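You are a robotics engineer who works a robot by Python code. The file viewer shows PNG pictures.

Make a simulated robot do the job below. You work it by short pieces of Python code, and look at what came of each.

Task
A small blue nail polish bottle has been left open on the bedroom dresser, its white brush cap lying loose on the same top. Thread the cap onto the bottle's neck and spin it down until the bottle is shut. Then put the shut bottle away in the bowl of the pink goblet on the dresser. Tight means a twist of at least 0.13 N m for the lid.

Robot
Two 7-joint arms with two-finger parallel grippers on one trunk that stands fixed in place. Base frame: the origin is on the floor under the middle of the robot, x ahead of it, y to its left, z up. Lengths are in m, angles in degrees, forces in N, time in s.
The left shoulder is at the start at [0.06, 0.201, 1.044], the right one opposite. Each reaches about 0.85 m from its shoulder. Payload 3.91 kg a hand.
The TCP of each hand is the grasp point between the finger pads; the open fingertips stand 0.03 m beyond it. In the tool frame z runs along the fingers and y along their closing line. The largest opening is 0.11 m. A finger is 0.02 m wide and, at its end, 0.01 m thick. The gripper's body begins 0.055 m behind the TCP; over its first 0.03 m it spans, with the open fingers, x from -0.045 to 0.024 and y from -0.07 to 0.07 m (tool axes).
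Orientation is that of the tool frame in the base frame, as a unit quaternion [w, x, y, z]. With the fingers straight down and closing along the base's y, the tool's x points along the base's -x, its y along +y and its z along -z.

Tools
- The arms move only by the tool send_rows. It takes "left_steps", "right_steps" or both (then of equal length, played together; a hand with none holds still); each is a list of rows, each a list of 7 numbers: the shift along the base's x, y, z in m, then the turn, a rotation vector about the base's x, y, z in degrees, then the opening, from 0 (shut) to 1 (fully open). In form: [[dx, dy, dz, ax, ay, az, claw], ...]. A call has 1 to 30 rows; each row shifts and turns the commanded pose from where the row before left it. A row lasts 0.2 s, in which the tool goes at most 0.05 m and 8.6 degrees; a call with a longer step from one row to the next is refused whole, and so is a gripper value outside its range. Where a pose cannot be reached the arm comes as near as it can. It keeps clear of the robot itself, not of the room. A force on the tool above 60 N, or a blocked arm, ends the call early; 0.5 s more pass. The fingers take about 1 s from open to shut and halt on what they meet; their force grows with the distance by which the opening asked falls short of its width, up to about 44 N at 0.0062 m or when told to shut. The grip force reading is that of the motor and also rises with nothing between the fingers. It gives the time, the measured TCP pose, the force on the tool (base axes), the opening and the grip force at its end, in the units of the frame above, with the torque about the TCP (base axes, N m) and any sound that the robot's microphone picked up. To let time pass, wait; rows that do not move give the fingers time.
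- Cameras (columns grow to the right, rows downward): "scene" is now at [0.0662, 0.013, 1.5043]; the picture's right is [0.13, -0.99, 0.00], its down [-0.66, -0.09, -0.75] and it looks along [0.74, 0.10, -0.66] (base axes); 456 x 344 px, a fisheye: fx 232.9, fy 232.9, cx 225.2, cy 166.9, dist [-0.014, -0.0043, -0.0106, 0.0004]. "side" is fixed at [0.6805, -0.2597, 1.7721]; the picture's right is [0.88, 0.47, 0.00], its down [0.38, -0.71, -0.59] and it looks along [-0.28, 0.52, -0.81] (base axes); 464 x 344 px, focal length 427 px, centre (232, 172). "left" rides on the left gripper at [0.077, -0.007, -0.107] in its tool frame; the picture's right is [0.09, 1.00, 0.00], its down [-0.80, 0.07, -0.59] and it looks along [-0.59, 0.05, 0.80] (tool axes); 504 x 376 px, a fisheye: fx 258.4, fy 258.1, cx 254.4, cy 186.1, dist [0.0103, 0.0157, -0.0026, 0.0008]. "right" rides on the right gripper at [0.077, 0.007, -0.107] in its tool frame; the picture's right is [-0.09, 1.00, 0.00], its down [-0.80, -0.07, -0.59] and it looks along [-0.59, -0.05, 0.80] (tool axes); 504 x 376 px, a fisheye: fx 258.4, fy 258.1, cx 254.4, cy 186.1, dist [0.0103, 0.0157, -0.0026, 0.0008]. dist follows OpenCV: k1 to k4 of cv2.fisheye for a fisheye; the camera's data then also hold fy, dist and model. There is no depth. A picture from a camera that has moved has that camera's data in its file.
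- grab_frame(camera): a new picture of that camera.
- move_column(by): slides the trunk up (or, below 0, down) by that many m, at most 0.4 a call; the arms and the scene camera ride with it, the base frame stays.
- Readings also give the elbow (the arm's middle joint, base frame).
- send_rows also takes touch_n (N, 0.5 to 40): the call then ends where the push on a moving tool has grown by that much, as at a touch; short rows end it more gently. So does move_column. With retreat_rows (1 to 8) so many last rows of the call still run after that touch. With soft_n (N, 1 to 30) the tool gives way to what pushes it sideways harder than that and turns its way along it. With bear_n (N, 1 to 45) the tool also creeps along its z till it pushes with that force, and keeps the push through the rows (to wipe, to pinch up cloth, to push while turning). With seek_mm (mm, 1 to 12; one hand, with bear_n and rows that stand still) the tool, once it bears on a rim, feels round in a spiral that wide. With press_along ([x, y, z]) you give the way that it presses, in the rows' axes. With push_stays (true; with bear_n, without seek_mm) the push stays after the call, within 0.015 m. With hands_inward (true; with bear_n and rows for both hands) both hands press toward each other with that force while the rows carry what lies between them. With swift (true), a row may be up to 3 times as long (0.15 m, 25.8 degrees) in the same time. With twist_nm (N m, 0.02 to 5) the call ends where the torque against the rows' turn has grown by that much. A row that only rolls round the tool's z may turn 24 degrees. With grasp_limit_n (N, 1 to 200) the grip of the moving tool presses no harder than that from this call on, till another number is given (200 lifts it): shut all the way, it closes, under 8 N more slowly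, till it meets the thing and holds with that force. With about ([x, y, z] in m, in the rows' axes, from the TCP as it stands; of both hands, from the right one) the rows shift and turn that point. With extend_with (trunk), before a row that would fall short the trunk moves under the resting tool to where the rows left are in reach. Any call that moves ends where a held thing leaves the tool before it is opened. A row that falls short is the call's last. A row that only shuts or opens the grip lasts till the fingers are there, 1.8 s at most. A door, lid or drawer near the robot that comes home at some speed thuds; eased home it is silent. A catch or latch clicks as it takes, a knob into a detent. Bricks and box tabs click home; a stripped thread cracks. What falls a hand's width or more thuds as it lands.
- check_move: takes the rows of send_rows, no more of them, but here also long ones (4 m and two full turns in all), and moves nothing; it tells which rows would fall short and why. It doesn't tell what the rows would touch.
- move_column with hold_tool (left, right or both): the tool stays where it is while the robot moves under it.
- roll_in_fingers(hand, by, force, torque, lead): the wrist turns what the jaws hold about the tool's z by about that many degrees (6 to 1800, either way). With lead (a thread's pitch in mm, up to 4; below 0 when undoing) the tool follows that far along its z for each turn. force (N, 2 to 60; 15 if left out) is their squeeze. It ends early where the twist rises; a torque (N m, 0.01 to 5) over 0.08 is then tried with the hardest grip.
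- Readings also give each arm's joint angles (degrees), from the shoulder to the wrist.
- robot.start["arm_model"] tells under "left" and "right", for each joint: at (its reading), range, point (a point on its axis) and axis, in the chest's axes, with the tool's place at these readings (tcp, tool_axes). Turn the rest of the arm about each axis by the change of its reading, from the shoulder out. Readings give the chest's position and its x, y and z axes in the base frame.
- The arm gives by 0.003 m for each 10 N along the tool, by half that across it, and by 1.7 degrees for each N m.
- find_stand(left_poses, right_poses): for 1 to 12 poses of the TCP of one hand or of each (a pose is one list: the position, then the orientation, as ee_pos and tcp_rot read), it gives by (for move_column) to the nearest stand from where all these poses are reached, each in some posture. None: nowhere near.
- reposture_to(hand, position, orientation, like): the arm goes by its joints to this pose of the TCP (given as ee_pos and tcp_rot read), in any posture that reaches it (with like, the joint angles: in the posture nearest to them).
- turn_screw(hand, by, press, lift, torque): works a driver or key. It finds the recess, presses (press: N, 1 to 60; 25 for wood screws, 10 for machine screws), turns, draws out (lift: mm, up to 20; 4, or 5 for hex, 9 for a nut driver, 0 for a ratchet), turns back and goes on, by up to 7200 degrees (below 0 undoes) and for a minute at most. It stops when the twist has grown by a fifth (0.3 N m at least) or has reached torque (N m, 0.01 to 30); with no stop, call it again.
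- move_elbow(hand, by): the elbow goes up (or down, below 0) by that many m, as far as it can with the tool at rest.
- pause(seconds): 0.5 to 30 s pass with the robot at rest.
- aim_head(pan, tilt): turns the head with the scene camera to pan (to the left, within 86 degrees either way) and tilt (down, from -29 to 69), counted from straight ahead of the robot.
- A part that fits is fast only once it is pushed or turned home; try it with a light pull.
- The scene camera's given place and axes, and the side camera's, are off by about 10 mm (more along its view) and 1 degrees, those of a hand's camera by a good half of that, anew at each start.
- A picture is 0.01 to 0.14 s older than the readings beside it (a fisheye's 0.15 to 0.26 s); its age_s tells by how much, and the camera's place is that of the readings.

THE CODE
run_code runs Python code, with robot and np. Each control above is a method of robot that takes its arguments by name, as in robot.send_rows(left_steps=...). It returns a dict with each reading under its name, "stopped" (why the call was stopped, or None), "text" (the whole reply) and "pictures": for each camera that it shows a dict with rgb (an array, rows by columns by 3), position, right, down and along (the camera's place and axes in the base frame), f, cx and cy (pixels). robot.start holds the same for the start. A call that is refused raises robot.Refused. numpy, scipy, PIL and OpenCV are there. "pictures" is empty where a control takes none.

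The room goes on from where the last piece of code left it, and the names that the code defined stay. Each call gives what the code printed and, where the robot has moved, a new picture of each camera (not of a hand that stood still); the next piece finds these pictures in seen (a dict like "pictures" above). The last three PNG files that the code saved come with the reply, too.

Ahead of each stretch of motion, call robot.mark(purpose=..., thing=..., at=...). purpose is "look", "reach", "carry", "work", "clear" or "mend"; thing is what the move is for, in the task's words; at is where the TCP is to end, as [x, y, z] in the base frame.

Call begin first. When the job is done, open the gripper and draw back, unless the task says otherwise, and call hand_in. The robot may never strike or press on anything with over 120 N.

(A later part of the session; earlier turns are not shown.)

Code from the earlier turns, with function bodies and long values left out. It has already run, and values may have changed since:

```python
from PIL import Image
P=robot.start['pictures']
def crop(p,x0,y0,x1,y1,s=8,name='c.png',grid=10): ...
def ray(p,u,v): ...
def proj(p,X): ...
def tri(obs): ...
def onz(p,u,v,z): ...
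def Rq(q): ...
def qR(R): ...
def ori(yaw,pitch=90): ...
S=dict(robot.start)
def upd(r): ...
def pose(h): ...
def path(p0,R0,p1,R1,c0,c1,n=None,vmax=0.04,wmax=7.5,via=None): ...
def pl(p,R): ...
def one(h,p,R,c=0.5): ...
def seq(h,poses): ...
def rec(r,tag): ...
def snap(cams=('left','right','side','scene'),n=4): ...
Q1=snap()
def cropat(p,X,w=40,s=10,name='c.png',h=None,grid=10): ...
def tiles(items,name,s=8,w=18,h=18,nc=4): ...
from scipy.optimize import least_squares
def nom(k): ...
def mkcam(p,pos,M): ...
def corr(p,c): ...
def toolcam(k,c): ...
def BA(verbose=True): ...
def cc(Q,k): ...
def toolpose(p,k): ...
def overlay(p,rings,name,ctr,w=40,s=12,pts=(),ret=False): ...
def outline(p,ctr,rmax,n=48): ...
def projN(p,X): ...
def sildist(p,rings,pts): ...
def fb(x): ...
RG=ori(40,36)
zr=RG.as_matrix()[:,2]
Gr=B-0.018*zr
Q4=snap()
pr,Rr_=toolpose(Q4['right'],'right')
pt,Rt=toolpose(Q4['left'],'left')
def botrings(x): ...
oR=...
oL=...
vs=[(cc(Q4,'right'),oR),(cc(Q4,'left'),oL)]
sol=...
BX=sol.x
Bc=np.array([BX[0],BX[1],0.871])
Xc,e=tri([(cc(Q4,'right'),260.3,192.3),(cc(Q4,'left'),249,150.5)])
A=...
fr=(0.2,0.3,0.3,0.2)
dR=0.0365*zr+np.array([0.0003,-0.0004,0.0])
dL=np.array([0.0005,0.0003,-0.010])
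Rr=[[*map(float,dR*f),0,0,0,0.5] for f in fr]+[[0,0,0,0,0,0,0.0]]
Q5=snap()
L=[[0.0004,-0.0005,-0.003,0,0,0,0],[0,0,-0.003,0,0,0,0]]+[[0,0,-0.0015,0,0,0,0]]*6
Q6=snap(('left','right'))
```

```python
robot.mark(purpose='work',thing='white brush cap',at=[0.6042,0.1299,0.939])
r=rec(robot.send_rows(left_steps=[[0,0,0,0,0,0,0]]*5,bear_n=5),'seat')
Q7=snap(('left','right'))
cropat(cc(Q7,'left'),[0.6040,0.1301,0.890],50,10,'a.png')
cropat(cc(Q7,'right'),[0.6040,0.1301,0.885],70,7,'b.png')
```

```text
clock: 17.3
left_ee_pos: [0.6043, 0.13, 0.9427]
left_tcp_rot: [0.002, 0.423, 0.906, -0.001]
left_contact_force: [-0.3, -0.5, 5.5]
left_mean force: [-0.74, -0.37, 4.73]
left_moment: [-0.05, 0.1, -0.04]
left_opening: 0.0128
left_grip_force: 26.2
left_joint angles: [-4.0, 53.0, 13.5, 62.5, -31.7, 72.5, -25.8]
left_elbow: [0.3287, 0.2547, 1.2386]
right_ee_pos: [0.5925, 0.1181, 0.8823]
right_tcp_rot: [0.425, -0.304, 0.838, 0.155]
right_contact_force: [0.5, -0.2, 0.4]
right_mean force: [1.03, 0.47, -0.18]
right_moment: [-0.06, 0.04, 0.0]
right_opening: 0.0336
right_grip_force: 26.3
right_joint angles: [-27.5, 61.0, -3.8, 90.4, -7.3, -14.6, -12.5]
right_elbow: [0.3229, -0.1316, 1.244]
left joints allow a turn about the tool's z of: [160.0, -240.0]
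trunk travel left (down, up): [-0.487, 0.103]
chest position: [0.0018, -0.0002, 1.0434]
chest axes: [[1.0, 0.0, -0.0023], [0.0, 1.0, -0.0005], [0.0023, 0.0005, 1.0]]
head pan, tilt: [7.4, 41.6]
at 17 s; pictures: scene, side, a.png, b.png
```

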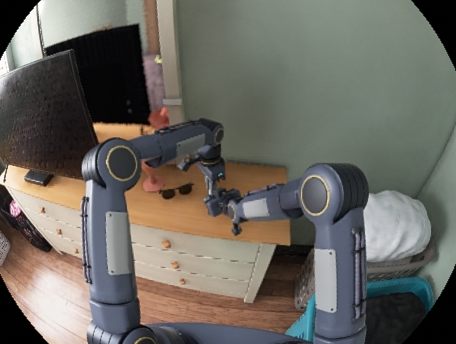

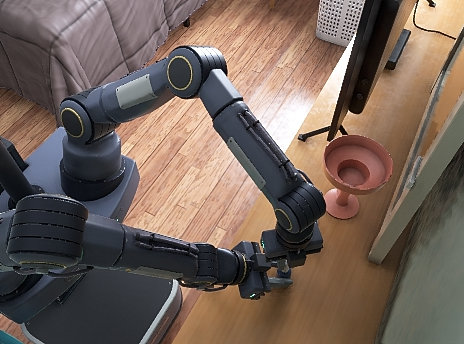

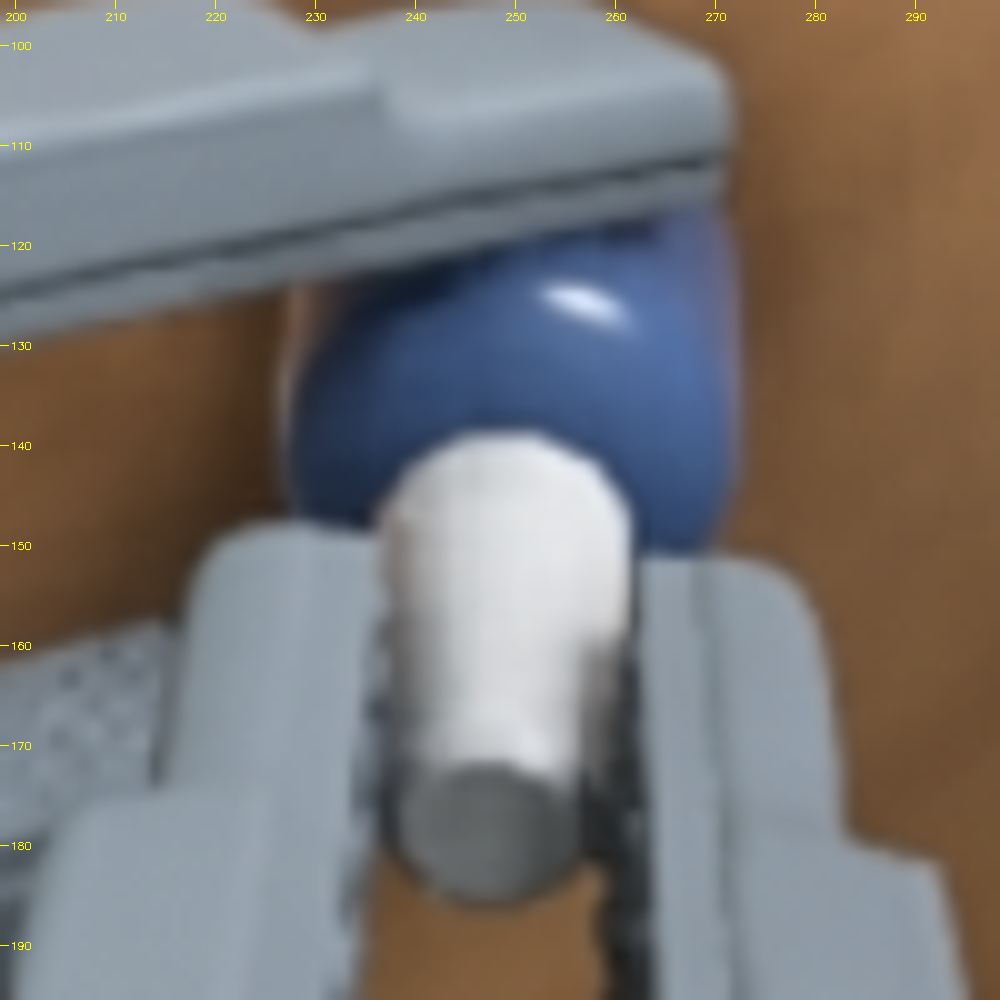

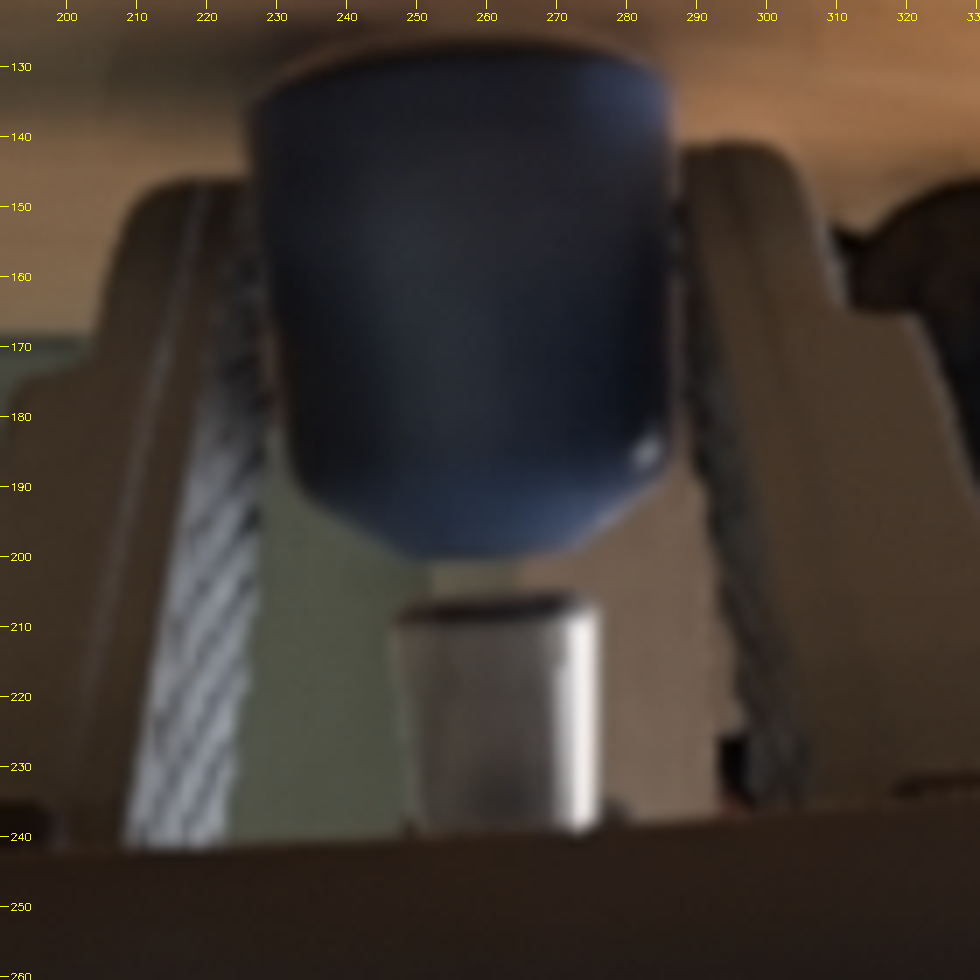

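```python
L=[[0,0,0,0,0,-a,0] for a in (8,14,16,16,16,16,16,16,16,10)]
print(robot.check_move(left_steps=L)['text'])
robot.mark(purpose='work',thing='white brush cap',at=[0.6042,0.1299,0.941])
r=rec(robot.send_rows(left_steps=L,bear_n=4,twist_nm=0.16),'turn1')
Q8=snap(('left','right'))
cropat(cc(Q8,'left'),[0.6040,0.1301,0.890],50,10,'a.png')
cropat(cc(Q8,'right'),[0.6040,0.1301,0.885],70,7,'b.png')
```

```text
every row is in reach
clock: 19.8
left_ee_pos: [0.6061, 0.1288, 0.9412]
left_tcp_rot: [-0.002, 0.993, -0.12, -0.001]
left_contact_force: [2.0, -1.5, 3.6]
left_moment: [0.04, -0.06, 0.01]
left_opening: 0.0128
left_grip_force: 26.1
left_joint angles: [5.8, 57.2, 35.2, 62.0, -49.5, 79.5, -161.7]
left_elbow: [0.3452, 0.2932, 1.2067]
right_ee_pos: [0.592, 0.1182, 0.8824]
right_tcp_rot: [0.425, -0.304, 0.838, 0.153]
right_contact_force: [-1.2, 1.1, 0.5]
right_moment: [-0.12, -0.06, 0.0]
right_opening: 0.0336
right_grip_force: 25.8
right_joint angles: [-27.8, 60.9, -4.1, 90.6, -7.2, -14.6, -12.6]
right_elbow: [0.3206, -0.128, 1.2455]
left joints allow a turn about the tool's z of: [10.0, -360.0]
trunk travel left (down, up): [-0.487, 0.103]
chest position: [0.0019, -0.0001, 1.0434]
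chest axes: [[1.0, 0.0, -0.0025], [0.0, 1.0, -0.0005], [0.0025, 0.0005, 1.0]]
head pan, tilt: [7.4, 41.6]
at 20 s; pictures: scene, left, side, a.png, b.png
```

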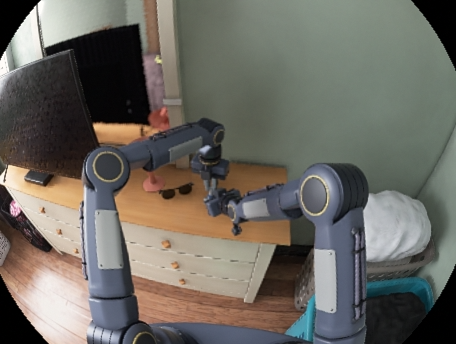

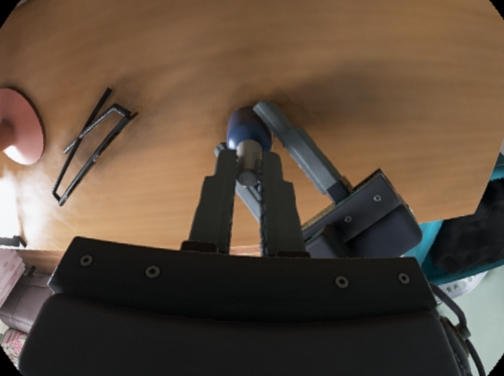

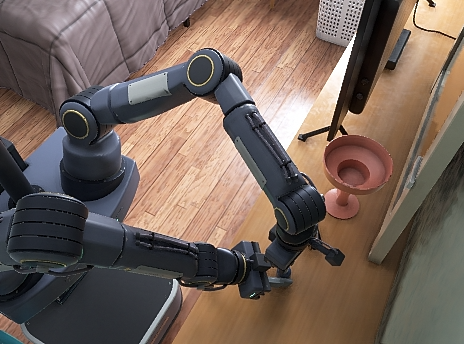

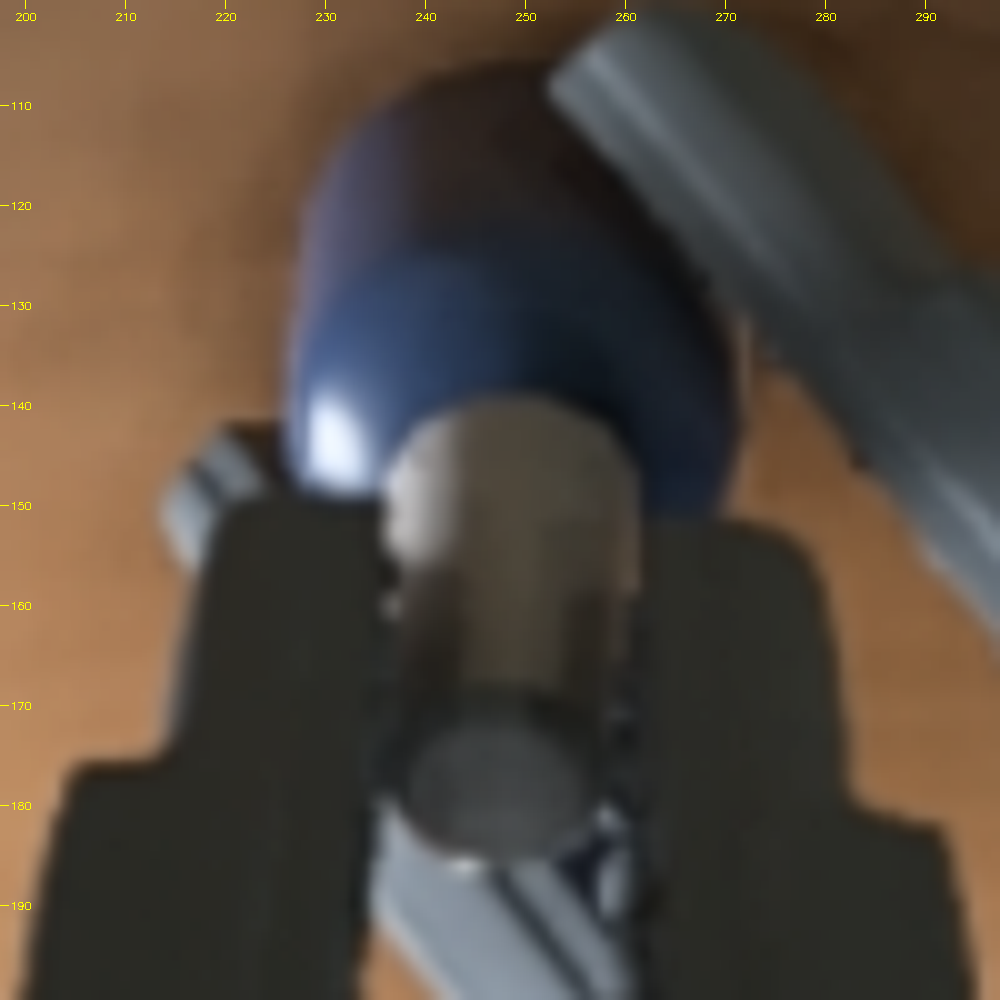

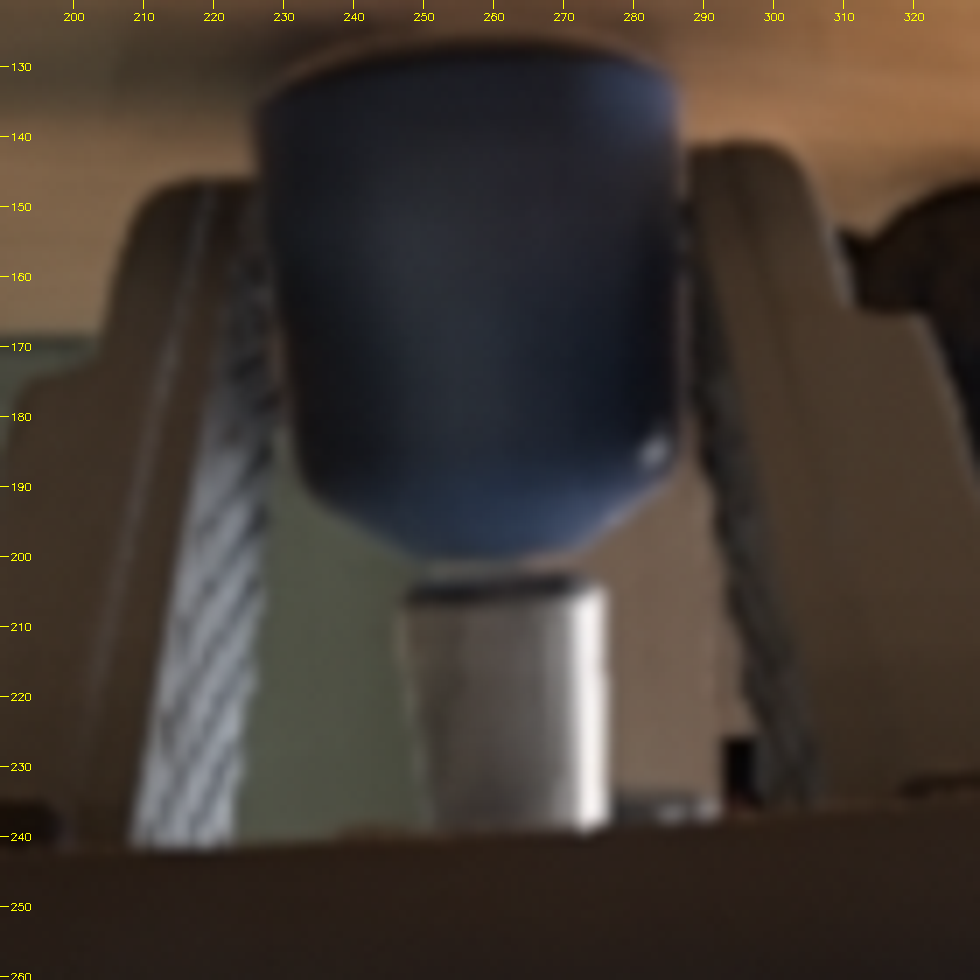

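```python
robot.mark(purpose='work',thing='white brush cap',at=[0.6045,0.1297,0.9388])
r=rec(robot.roll_in_fingers(hand='left',by=400,force=20,torque=0.18,lead=4),'roll1')
Q9=snap()
cropat(cc(Q9,'left'),[0.6040,0.1301,0.890],50,10,'a.png')
cropat(cc(Q9,'right'),[0.6040,0.1301,0.885],70,7,'b.png')
```

```text
clock: 41.2
left_ee_pos: [0.6044, 0.1293, 0.9408]
left_tcp_rot: [-0.004, 0.928, 0.372, -0.006]
left_contact_force: [0.4, 0.9, -0.4]
left_mean force: [-0.19, 0.21, -0.11]
left_moment: [-0.03, -0.04, -0.03]
left_opening: 0.0215
left_grip_force: 0.0
left_joint angles: [-0.4, 55.0, 21.7, 61.1, -38.4, 76.0, -109.1]
left_elbow: [0.3322, 0.2671, 1.228]
right_ee_pos: [0.5924, 0.1181, 0.8824]
right_tcp_rot: [0.425, -0.305, 0.838, 0.156]
right_contact_force: [0.2, 0.5, -0.2]
right_mean force: [-0.17, -0.03, 0.02]
right_moment: [-0.02, -0.01, 0.01]
right_opening: 0.0337
right_grip_force: 26.1
right_joint angles: [-27.6, 60.9, -3.8, 90.6, -7.3, -14.7, -12.6]
right_elbow: [0.3203, -0.1283, 1.2454]
trunk travel left (down, up): [-0.487, 0.103]
chest position: [0.0021, -0.0001, 1.0434]
chest axes: [[1.0, 0.0, -0.0027], [0.0, 1.0, -0.0006], [0.0027, 0.0006, 1.0]]
head pan, tilt: [7.4, 41.6]
fingers rolled: 130.0
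strokes: 3
stopped: the twist at the wrist rose to the torque asked for
at 41 s; pictures: scene, left, side, a.png, b.png
```

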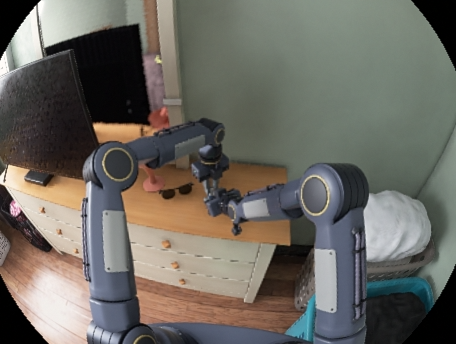

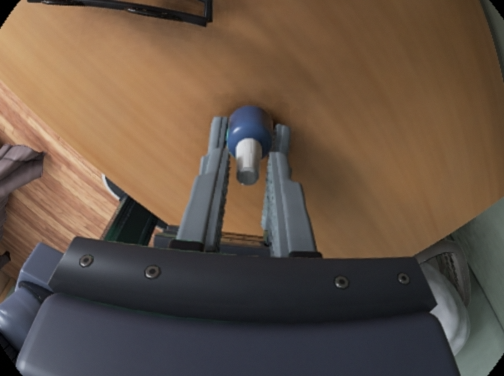

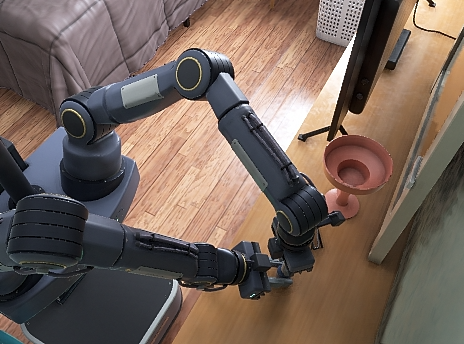

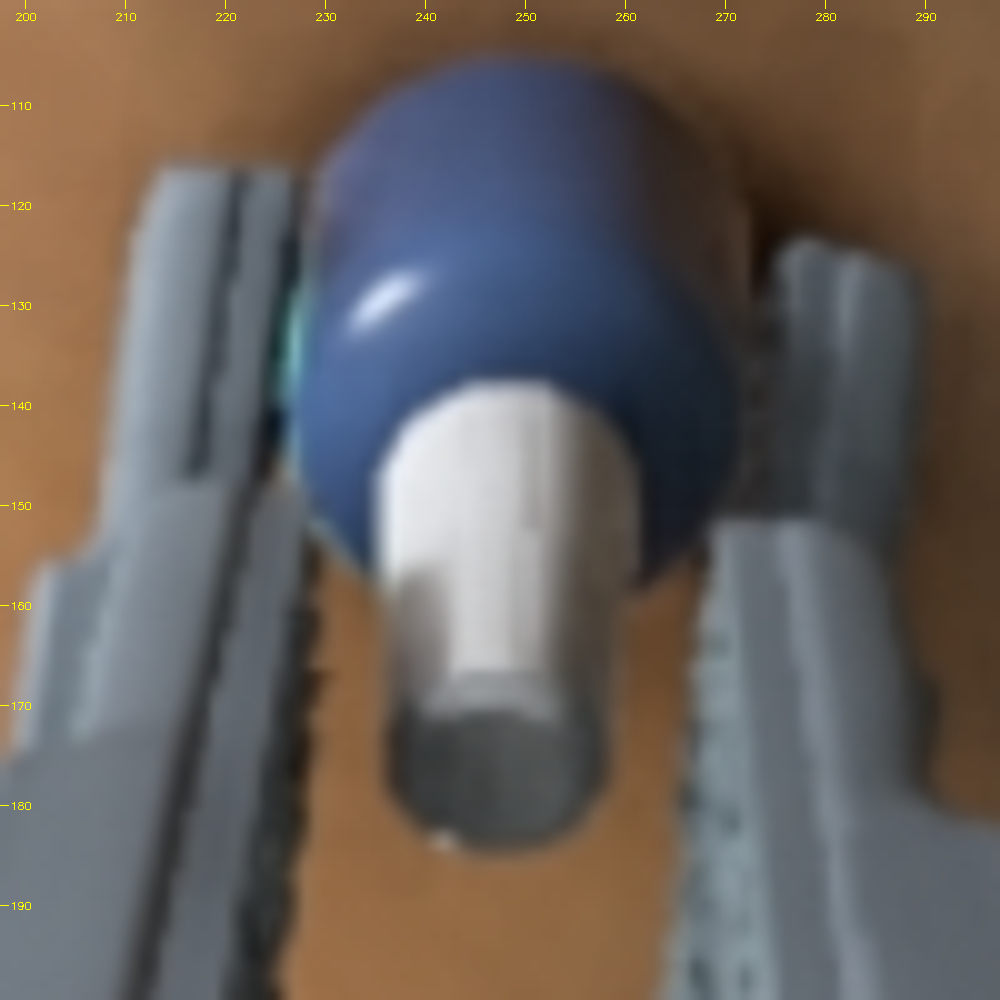

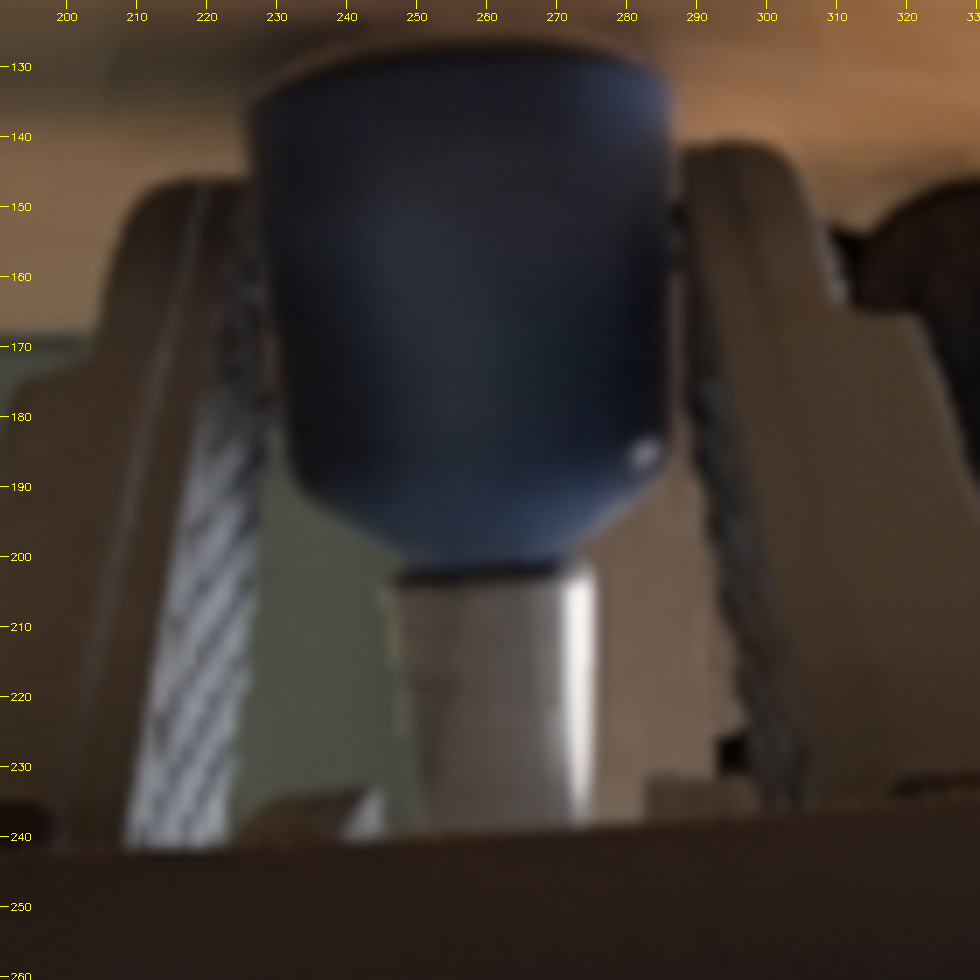

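```python
sd=cc(Q9,'side'); crop(sd,310,125,405,225,11,'a.png',5)
def ringfit(obs,x0,fixxy=None):
    def f(x):
        c=[x[0],x[1],x[2]] if fixxy is None else [fixxy[0],fixxy[1],x[2]]
        r=[]
        for p,pts in obs: r+=list(sildist(p,[(c,x[3])],np.array(pts,float)))
        if fixxy is not None: r+=[(x[0]-fixxy[0])*1e3,(x[1]-fixxy[1])*1e3]
        return np.array(r)
    s=least_squares(f,x0,x_scale=1e-3,diff_step=1e-5); return s.x,np.std(s.fun)
lf=cc(P,'left'); sd=cc(P,'side'); sc=cc(P,'scene')
rim=ringfit([(sd,[(323,158),(330,142),(350,134.3),(372,139),(388,153),(392.5,165),(383,184),(362,189.5),(346,186),(332,176)]),
             (lf,[(227,240),(238,222),(255,213),(272,211),(290,213.5),(306,222),(315,240)]),(sc,[(150,135.5),(164,143),(137,139)])],[0.654,0.375,1.025,0.066]);print('rim',rim)
well=ringfit([(sd,[(336.7,170),(341,161.5),(352,158.7),(364,164),(369.7,173.5),(366,181),(340,179)]),(lf,[(250,226),(256,235),(270,239),(284,234.5),(290,225),(286,216.5),(254,217)])],[0.654,0.375,0.99,0.033]);print('well top',well)
shelf=ringfit([(sd,[(325,161),(333,149),(350,145),(368,149),(382,161),(385,171)]),(lf,[(233,232),(240,246),(307,232),(302,246)])],[0.654,0.375,1.0,0.06]);print('shelf',shelf)
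bot=ringfit([(sd,[(338,175),(342,169),(350,167),(359,170),(364.5,178)]),(lf,[(255,220),(260,226),(269,228),(279,224.5),(284,218)])],[0.654,0.375,0.97,0.028]);print('well bottom',bot)
rings=[(x[0][:3],x[0][3]) for x in (rim,well,shelf,bot)]
A=np.hstack([overlay(p,rings,None,[0.654,0.375,1.0],w,s,[],True) for p,w,s in((sd,40,8),(lf,40,8))]); Image.fromarray(A).save('b.png')
crop(Q1['right'],285,120,365,230,9,'c.png')
```

```text
rim (array([0.6552, 0.3745, 1.0317, 0.0749]), np.float64(0.42804119854512057))
well top (array([0.6541, 0.3749, 0.9897, 0.0365]), np.float64(0.3009805531193248))
shelf (array([0.6548, 0.3752, 1.0075, 0.0663]), np.float64(0.8601716470677794))
well bottom (array([0.6546, 0.3752, 0.9671, 0.029 ]), np.float64(0.47718263376493286))
at 41 s; pictures: a.png, b.png, c.png
```

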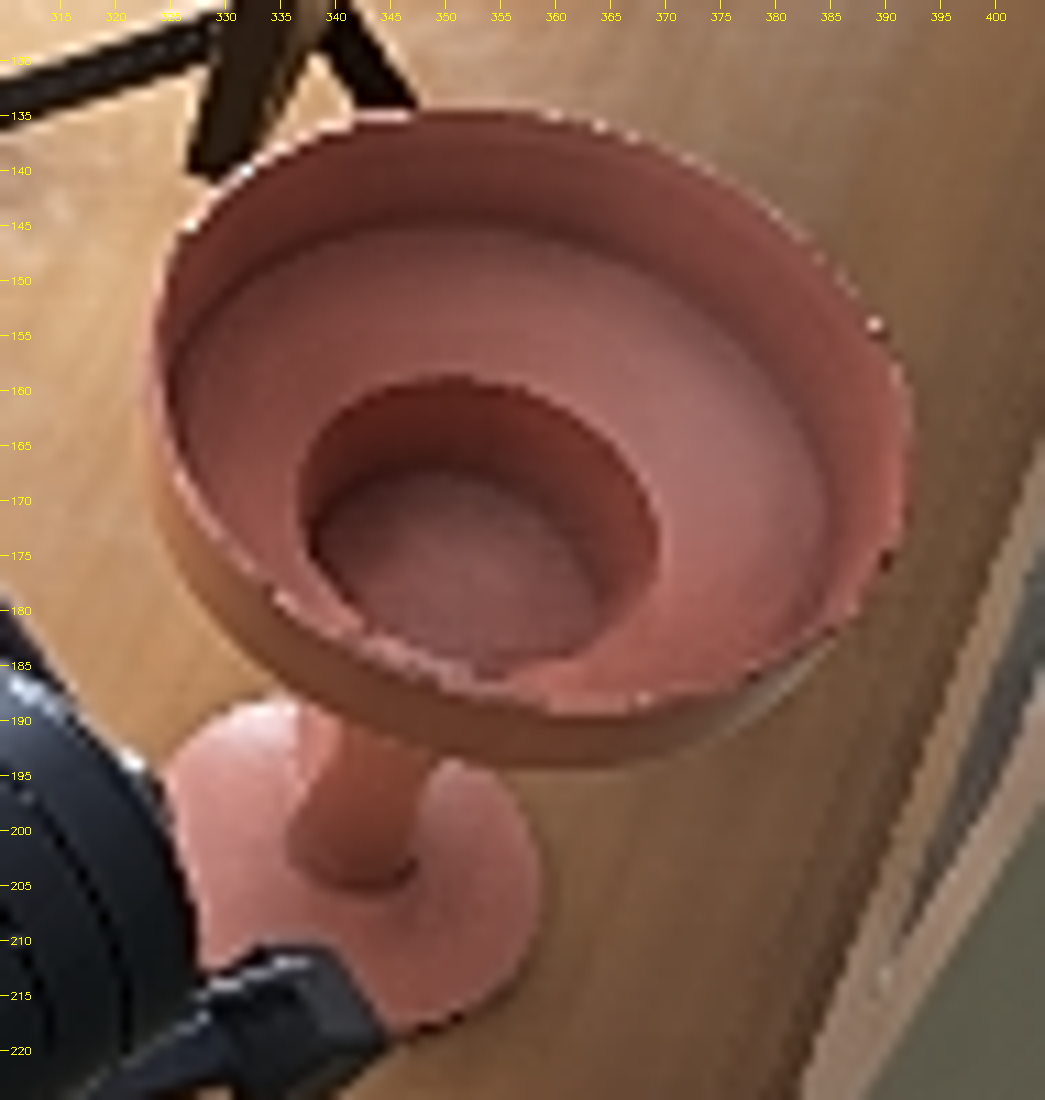

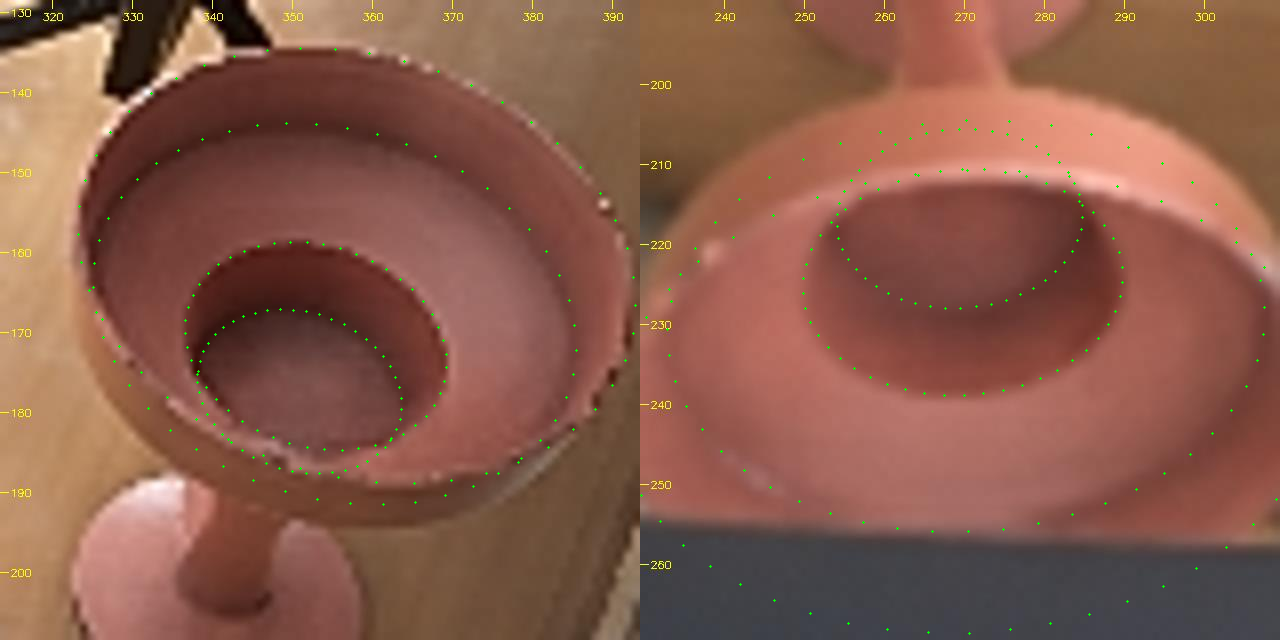

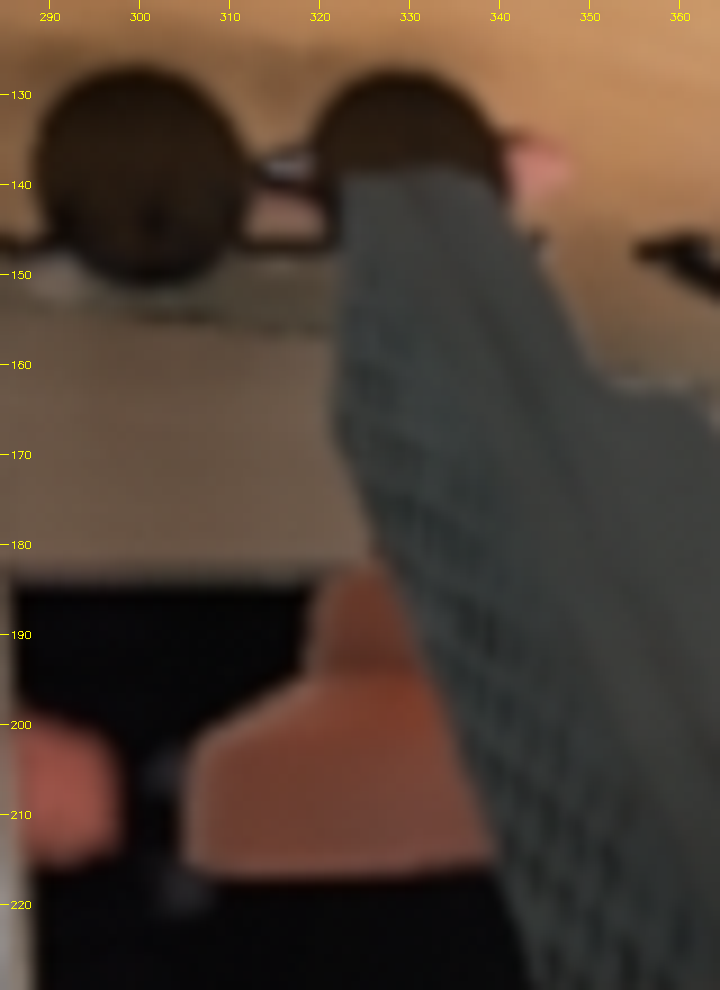

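```python
GB=np.array([0.6547,0.375])
for pit in (85,80,75,70,65,60):
    R=ori(16,pit); z=R.as_matrix()[:,2]
    pts=[np.r_[GB,zb+0.063]-0.022*z for zb in (1.048,0.955)]
    print(pit,robot.find_stand(left_poses=[pl(p,R) for p in pts])['text'])
print('tv top',tri([(cc(Q9,'scene'),74,48),(cc(P,'scene'),74,48)])[0] if 0 else onz(cc(Q9,'scene'),114,184,0.926))
o,d=ray(cc(Q9,'scene'),74,48); print('tv top corner if y=0.497',o+d*(0.497-o[1])/d[1])
for u,v in [(368,260),(464,98)]:
    o,d=ray(cc(Q9,'side'),u,v); print('mirror post edge',o+d*(0.262-o[1])/d[1])
print(Rq(S['left_tcp_rot']).as_matrix())
```

```text
85 by: None
80 by: 0.1
75 by: 0.1
70 by: 0.1
65 by: 0.1
60 by: 0.1
tv top [0.5623 0.4898 0.926 ]
tv top corner if y=0.497 [0.5837 0.497  1.4277]
mirror post edge [0.7626 0.262  0.8477]
mirror post edge [0.7593 0.262  1.3614]
[[ 0.7231  0.6906 -0.0141]
 [ 0.6907 -0.7231  0.003 ]
 [-0.0082 -0.0119 -0.9999]]
at 41 s; pictures: scene, side
```

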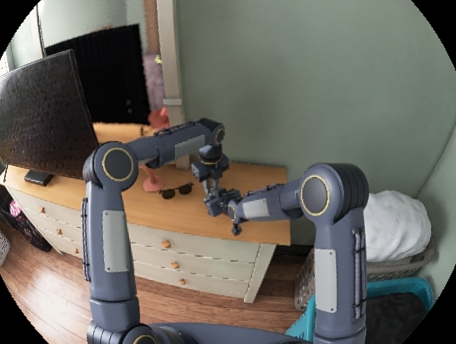

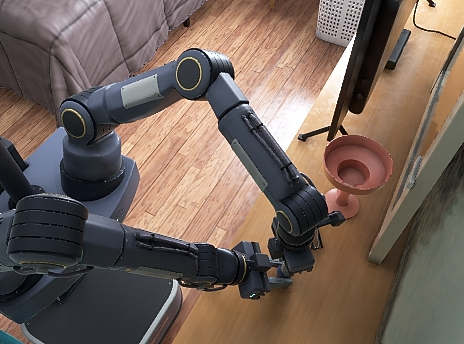

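```python
BOT=np.array([0.6044,0.1297]); zb0=0.8518
def tcp_for(xy,zb,R,beyond=0.022,h=0.063): return np.r_[xy,zb+h]-beyond*R.as_matrix()[:,2]
pR,RRt=pose('right')
for pit in (75,70,65,60,55):
    R0=ori(-10,pit); R1=ori(16,pit)
    Lr=seq('left',[([0.6044,0.1295,0.945],ori(-70),.3),(tcp_for(BOT,zb0,R0),R0,.3),(tcp_for(BOT+[0,0.03],1.0,R0),R0,.1),(tcp_for([0.62,0.26],1.05,R1),R1,.1),(tcp_for(GB,1.048,R1),R1,.1),(tcp_for(GB,0.955,R1),R1,.1)])
    Rr=seq('right',[(pR-0.05*zr,RG,.6)]+[([0.42,-0.06,0.98],RG,.6)]*5)
    print(pit,robot.check_move(left_steps=Lr,right_steps=Rr)['text'])
```

```text
75 every row is in reach
70 every row is in reach
65 every row is in reach
60 every row is in reach
55 every row is in reach
at 41 s; pictures: scene, side
```

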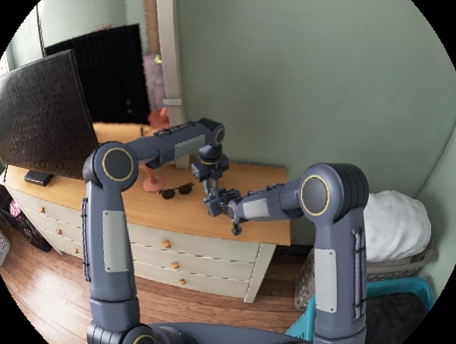

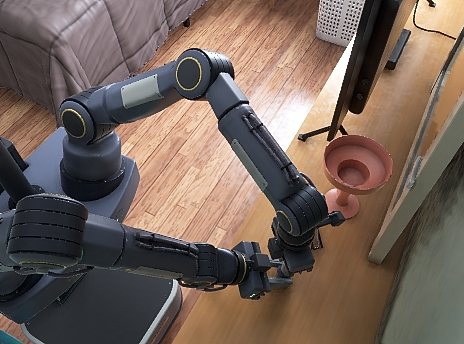

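```python
def ease(n):
    t=np.arange(1,n+1)/n; return 0.5*t+0.5*(3*t**2-2*t**3)
p0,R0=pose('left'); M=R0.as_matrix(); yaw0=np.degrees(np.arctan2(-M[0,1],M[1,1])); print(yaw0)
n=13; Lp=[]
for s in ease(n):
    R=ori(yaw0+(-60-yaw0)*s,90-20*s)
    Lp.append((tcp_for(BOT,zb0,R,0.022,0.067+(0.060-0.067)*s),R,min(0.29,0.2+0.5*s)))
L=[[0,0,0,0,0,0,0.2]]+seq('left',Lp)
pR,RRt=pose('right')
Rr=[[0,0,0,0,0,0,0.55]]+path(pR,RRt,[0.43,-0.06,0.99],RRt,0.55,0.6,n=13,via=pR-0.14*zr)
A=np.array(L);print(np.linalg.norm(A[:,3:6],axis=1).max(),np.linalg.norm(A[:,:3],axis=1).max())
print(robot.check_move(left_steps=L,right_steps=Rr)['text'])
robot.mark(purpose='reach',thing='shut nail polish bottle',at=[float(x) for x in Lp[-1][0]])
r=rec(robot.send_rows(left_steps=L,right_steps=Rr),'regrip')
Q10=snap()
pt,Rt=toolpose(Q10['left'],'left')
ov=overlay(cc(Q10,'left'),[([*BOT,0.924],0.005),([*BOT,0.892],0.0082),([*BOT,0.885],0.016)],'a.png',[*BOT,0.905],50,10,[pt+Rt.apply([0,0,0.022])])
cropat(cc(Q10,'right'),[*BOT,0.90],40,12,'b.png')
```

```text
-136.31482762925398
7.576463076259226 0.001221436854302468
every row is in reach
clock: 45.3
left_ee_pos: [0.6011, 0.136, 0.9313]
left_tcp_rot: [0.149, 0.493, 0.853, -0.085]
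left_contact_force: [0.6, -0.4, -1.1]
left_moment: [-0.03, 0.01, -0.04]
left_opening: 0.0317
left_grip_force: 0.0
left_joint angles: [4.6, 45.8, 14.2, 76.4, -17.8, 50.2, -46.7]
left_elbow: [0.3025, 0.3019, 1.2592]
right_ee_pos: [0.4298, -0.0599, 0.9894]
right_tcp_rot: [0.426, -0.303, 0.838, 0.156]
right_contact_force: [0.0, -0.2, 0.8]
right_moment: [-0.01, 0.0, -0.01]
right_opening: 0.0714
right_grip_force: 0.0
right_joint angles: [-7.1, 16.5, 6.6, 134.4, -25.7, -14.6, -7.1]
right_elbow: [0.157, -0.3008, 1.3518]
left joints allow a turn about the tool's z of: [150.0, -260.0]
right joints allow a turn about the tool's z of: [330.0, -260.0]
trunk travel left (down, up): [-0.487, 0.103]
chest position: [0.0022, 0.0003, 1.0453]
chest axes: [[1.0, 0.0, -0.002], [0.0, 1.0, -0.0001], [0.002, 0.0001, 1.0]]
head pan, tilt: [7.4, 41.6]
at 45 s; pictures: scene, right, left, side, a.png, b.png
```

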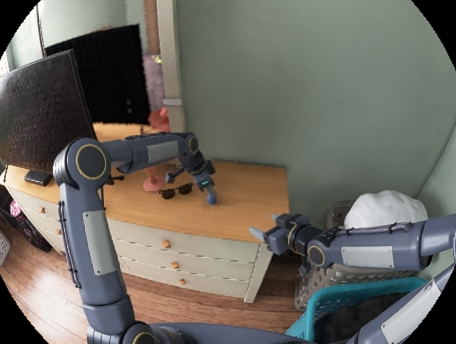

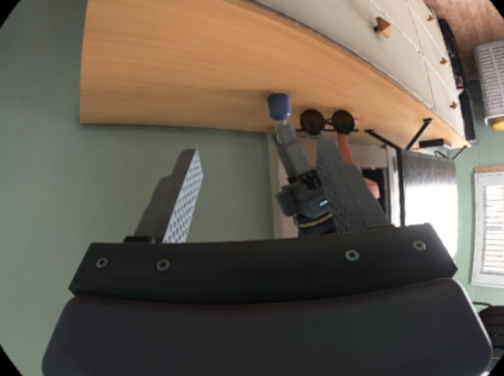

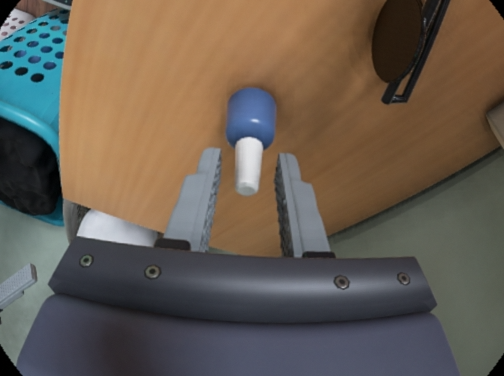

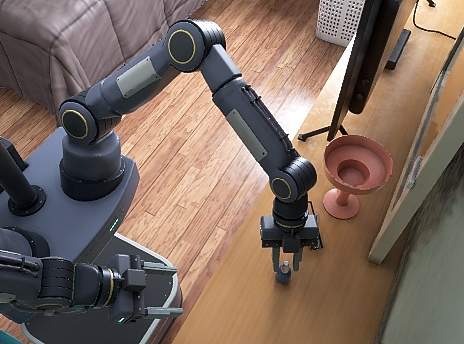

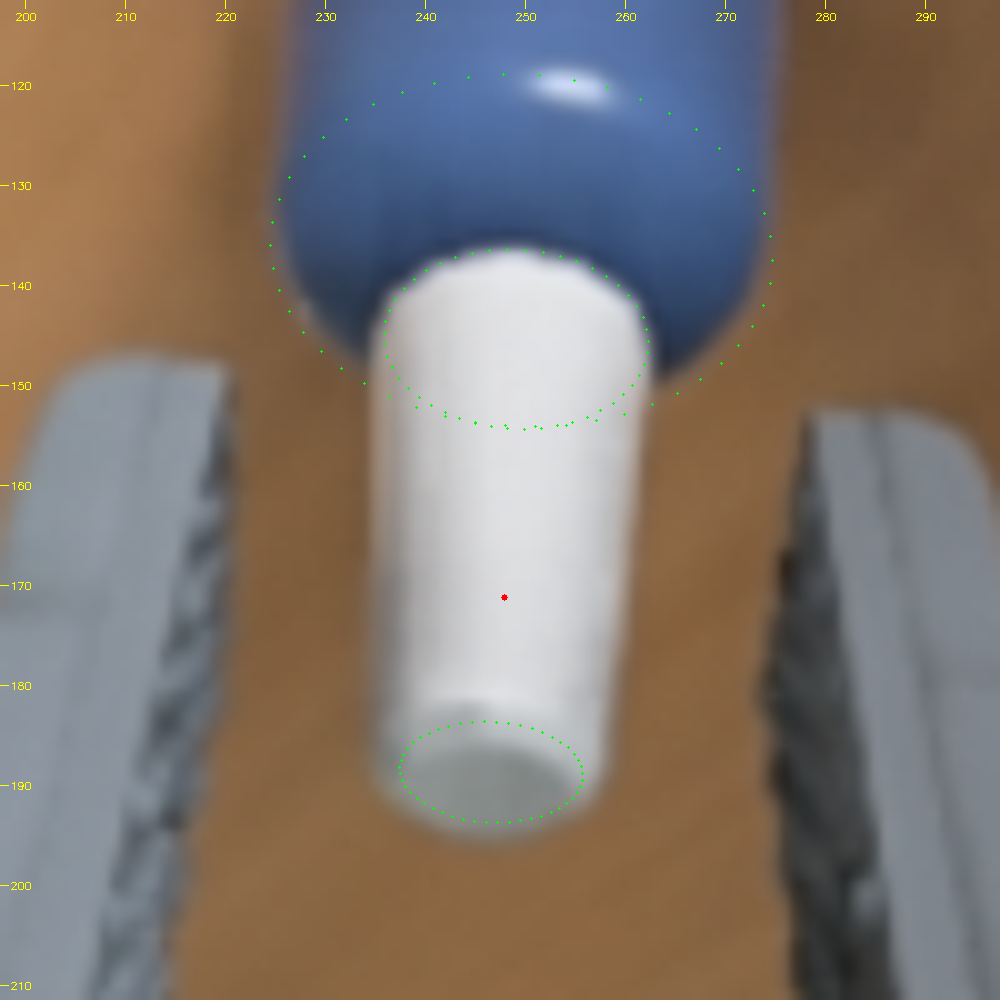

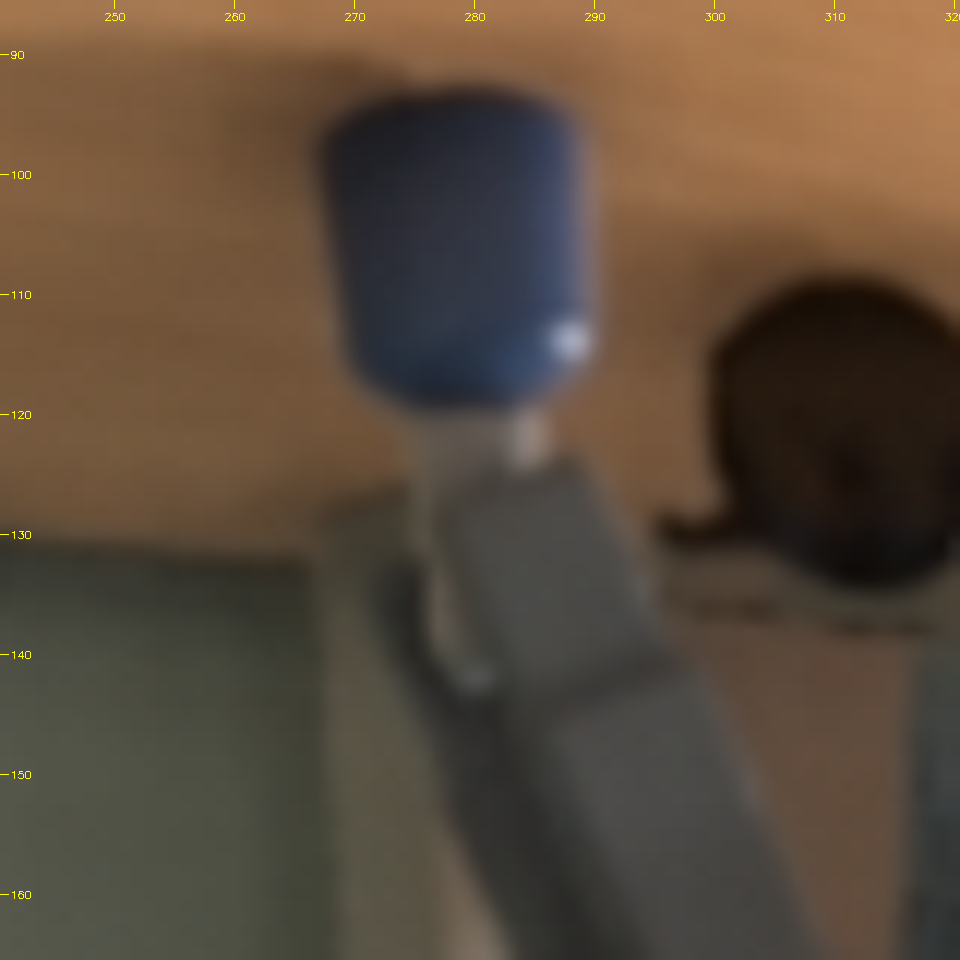

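```python
n=15; a=np.r_[BOT,zb0]; via=np.array([0.604,0.14,1.12]); b=np.r_[GB,1.05]
Lp=[]
for s in ease(n):
    q=(1-s)**2*a+2*s*(1-s)*via+s*s*b; R=ori(-60+72*s,70)
    Lp.append((tcp_for(q[:2],q[2],R,0.022,0.060),R,0.0))
def seq0(p0,R0,poses):
    out=[]
    for p,R,c in poses:
        out.append([*map(float,np.array(p)-p0),*map(float,(R*R0.inv()).as_rotvec(degrees=True)),c]); p0=np.array(p);R0=R
    return out
L=[[0,0,0,0,0,0,0.0],[0,0,0,0,0,0,0.0]]+seq0(tcp_for(BOT,zb0,ori(-60,70),0.022,0.060),ori(-60,70),Lp)
A=np.array(L);print(np.linalg.norm(A[:,3:6],axis=1).max(),np.linalg.norm(A[:,:3],axis=1).max())
ck=robot.check_move(left_steps=L)['text'];print(ck)
assert 'every row' in ck
robot.mark(purpose='carry',thing='shut nail polish bottle',at=[float(x) for x in Lp[-1][0]])
r=rec(robot.send_rows(left_steps=L,grasp_limit_n=24),'carry')
Q11=snap()
pt,Rt=toolpose(Q11['left'],'left'); print(pt,Lp[-1][0])
overlay(cc(Q11,'left'),rings+[(np.r_[GB,1.05],0.017)],'a.png',[*GB,1.02],110,5)
overlay(cc(Q11,'side'),rings+[(np.r_[GB,1.05],0.017)],'b.png',[*GB,1.05],70,7)
```

```text
5.994666666666666 0.029127967839494322
every row is in reach
clock: 49.7
left_ee_pos: [0.6145, 0.2146, 1.1271]
left_tcp_rot: [0.169, 0.167, 0.971, -0.028]
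left_contact_force: [0.4, -0.3, -0.5]
left_moment: [0.03, 0.01, 0.04]
left_opening: 0.0001
left_grip_force: 17.3
left_joint angles: [-5.5, 32.0, 3.0, 60.3, -17.6, 71.1, -11.8]
left_elbow: [0.2373, 0.2798, 1.3226]
right_ee_pos: [0.4313, -0.0605, 0.9888]
right_tcp_rot: [0.426, -0.302, 0.838, 0.156]
right_contact_force: [-0.1, -0.9, -0.9]
right_moment: [-0.03, 0.02, 0.02]
right_opening: 0.0657
right_grip_force: 0.0
right_joint angles: [-6.9, 16.6, 6.8, 134.4, -25.9, -14.5, -7.0]
right_elbow: [0.157, -0.3004, 1.3515]
left joints allow a turn about the tool's z of: [170.0, -200.0]
trunk travel left (down, up): [-0.487, 0.103]
chest position: [0.0021, -0.0, 1.0453]
chest axes: [[1.0, 0.0, -0.0019], [0.0, 1.0, 0.0002], [0.0019, -0.0002, 1.0]]
head pan, tilt: [7.4, 41.6]
stopped in row 12 (left hand): the held thing left the tool; the commanded pose is now the measured one
[0.6142 0.2151 1.1273] [0.6473 0.3734 1.1307]
at 50 s; pictures: scene, right, left, side, a.png, b.png
```

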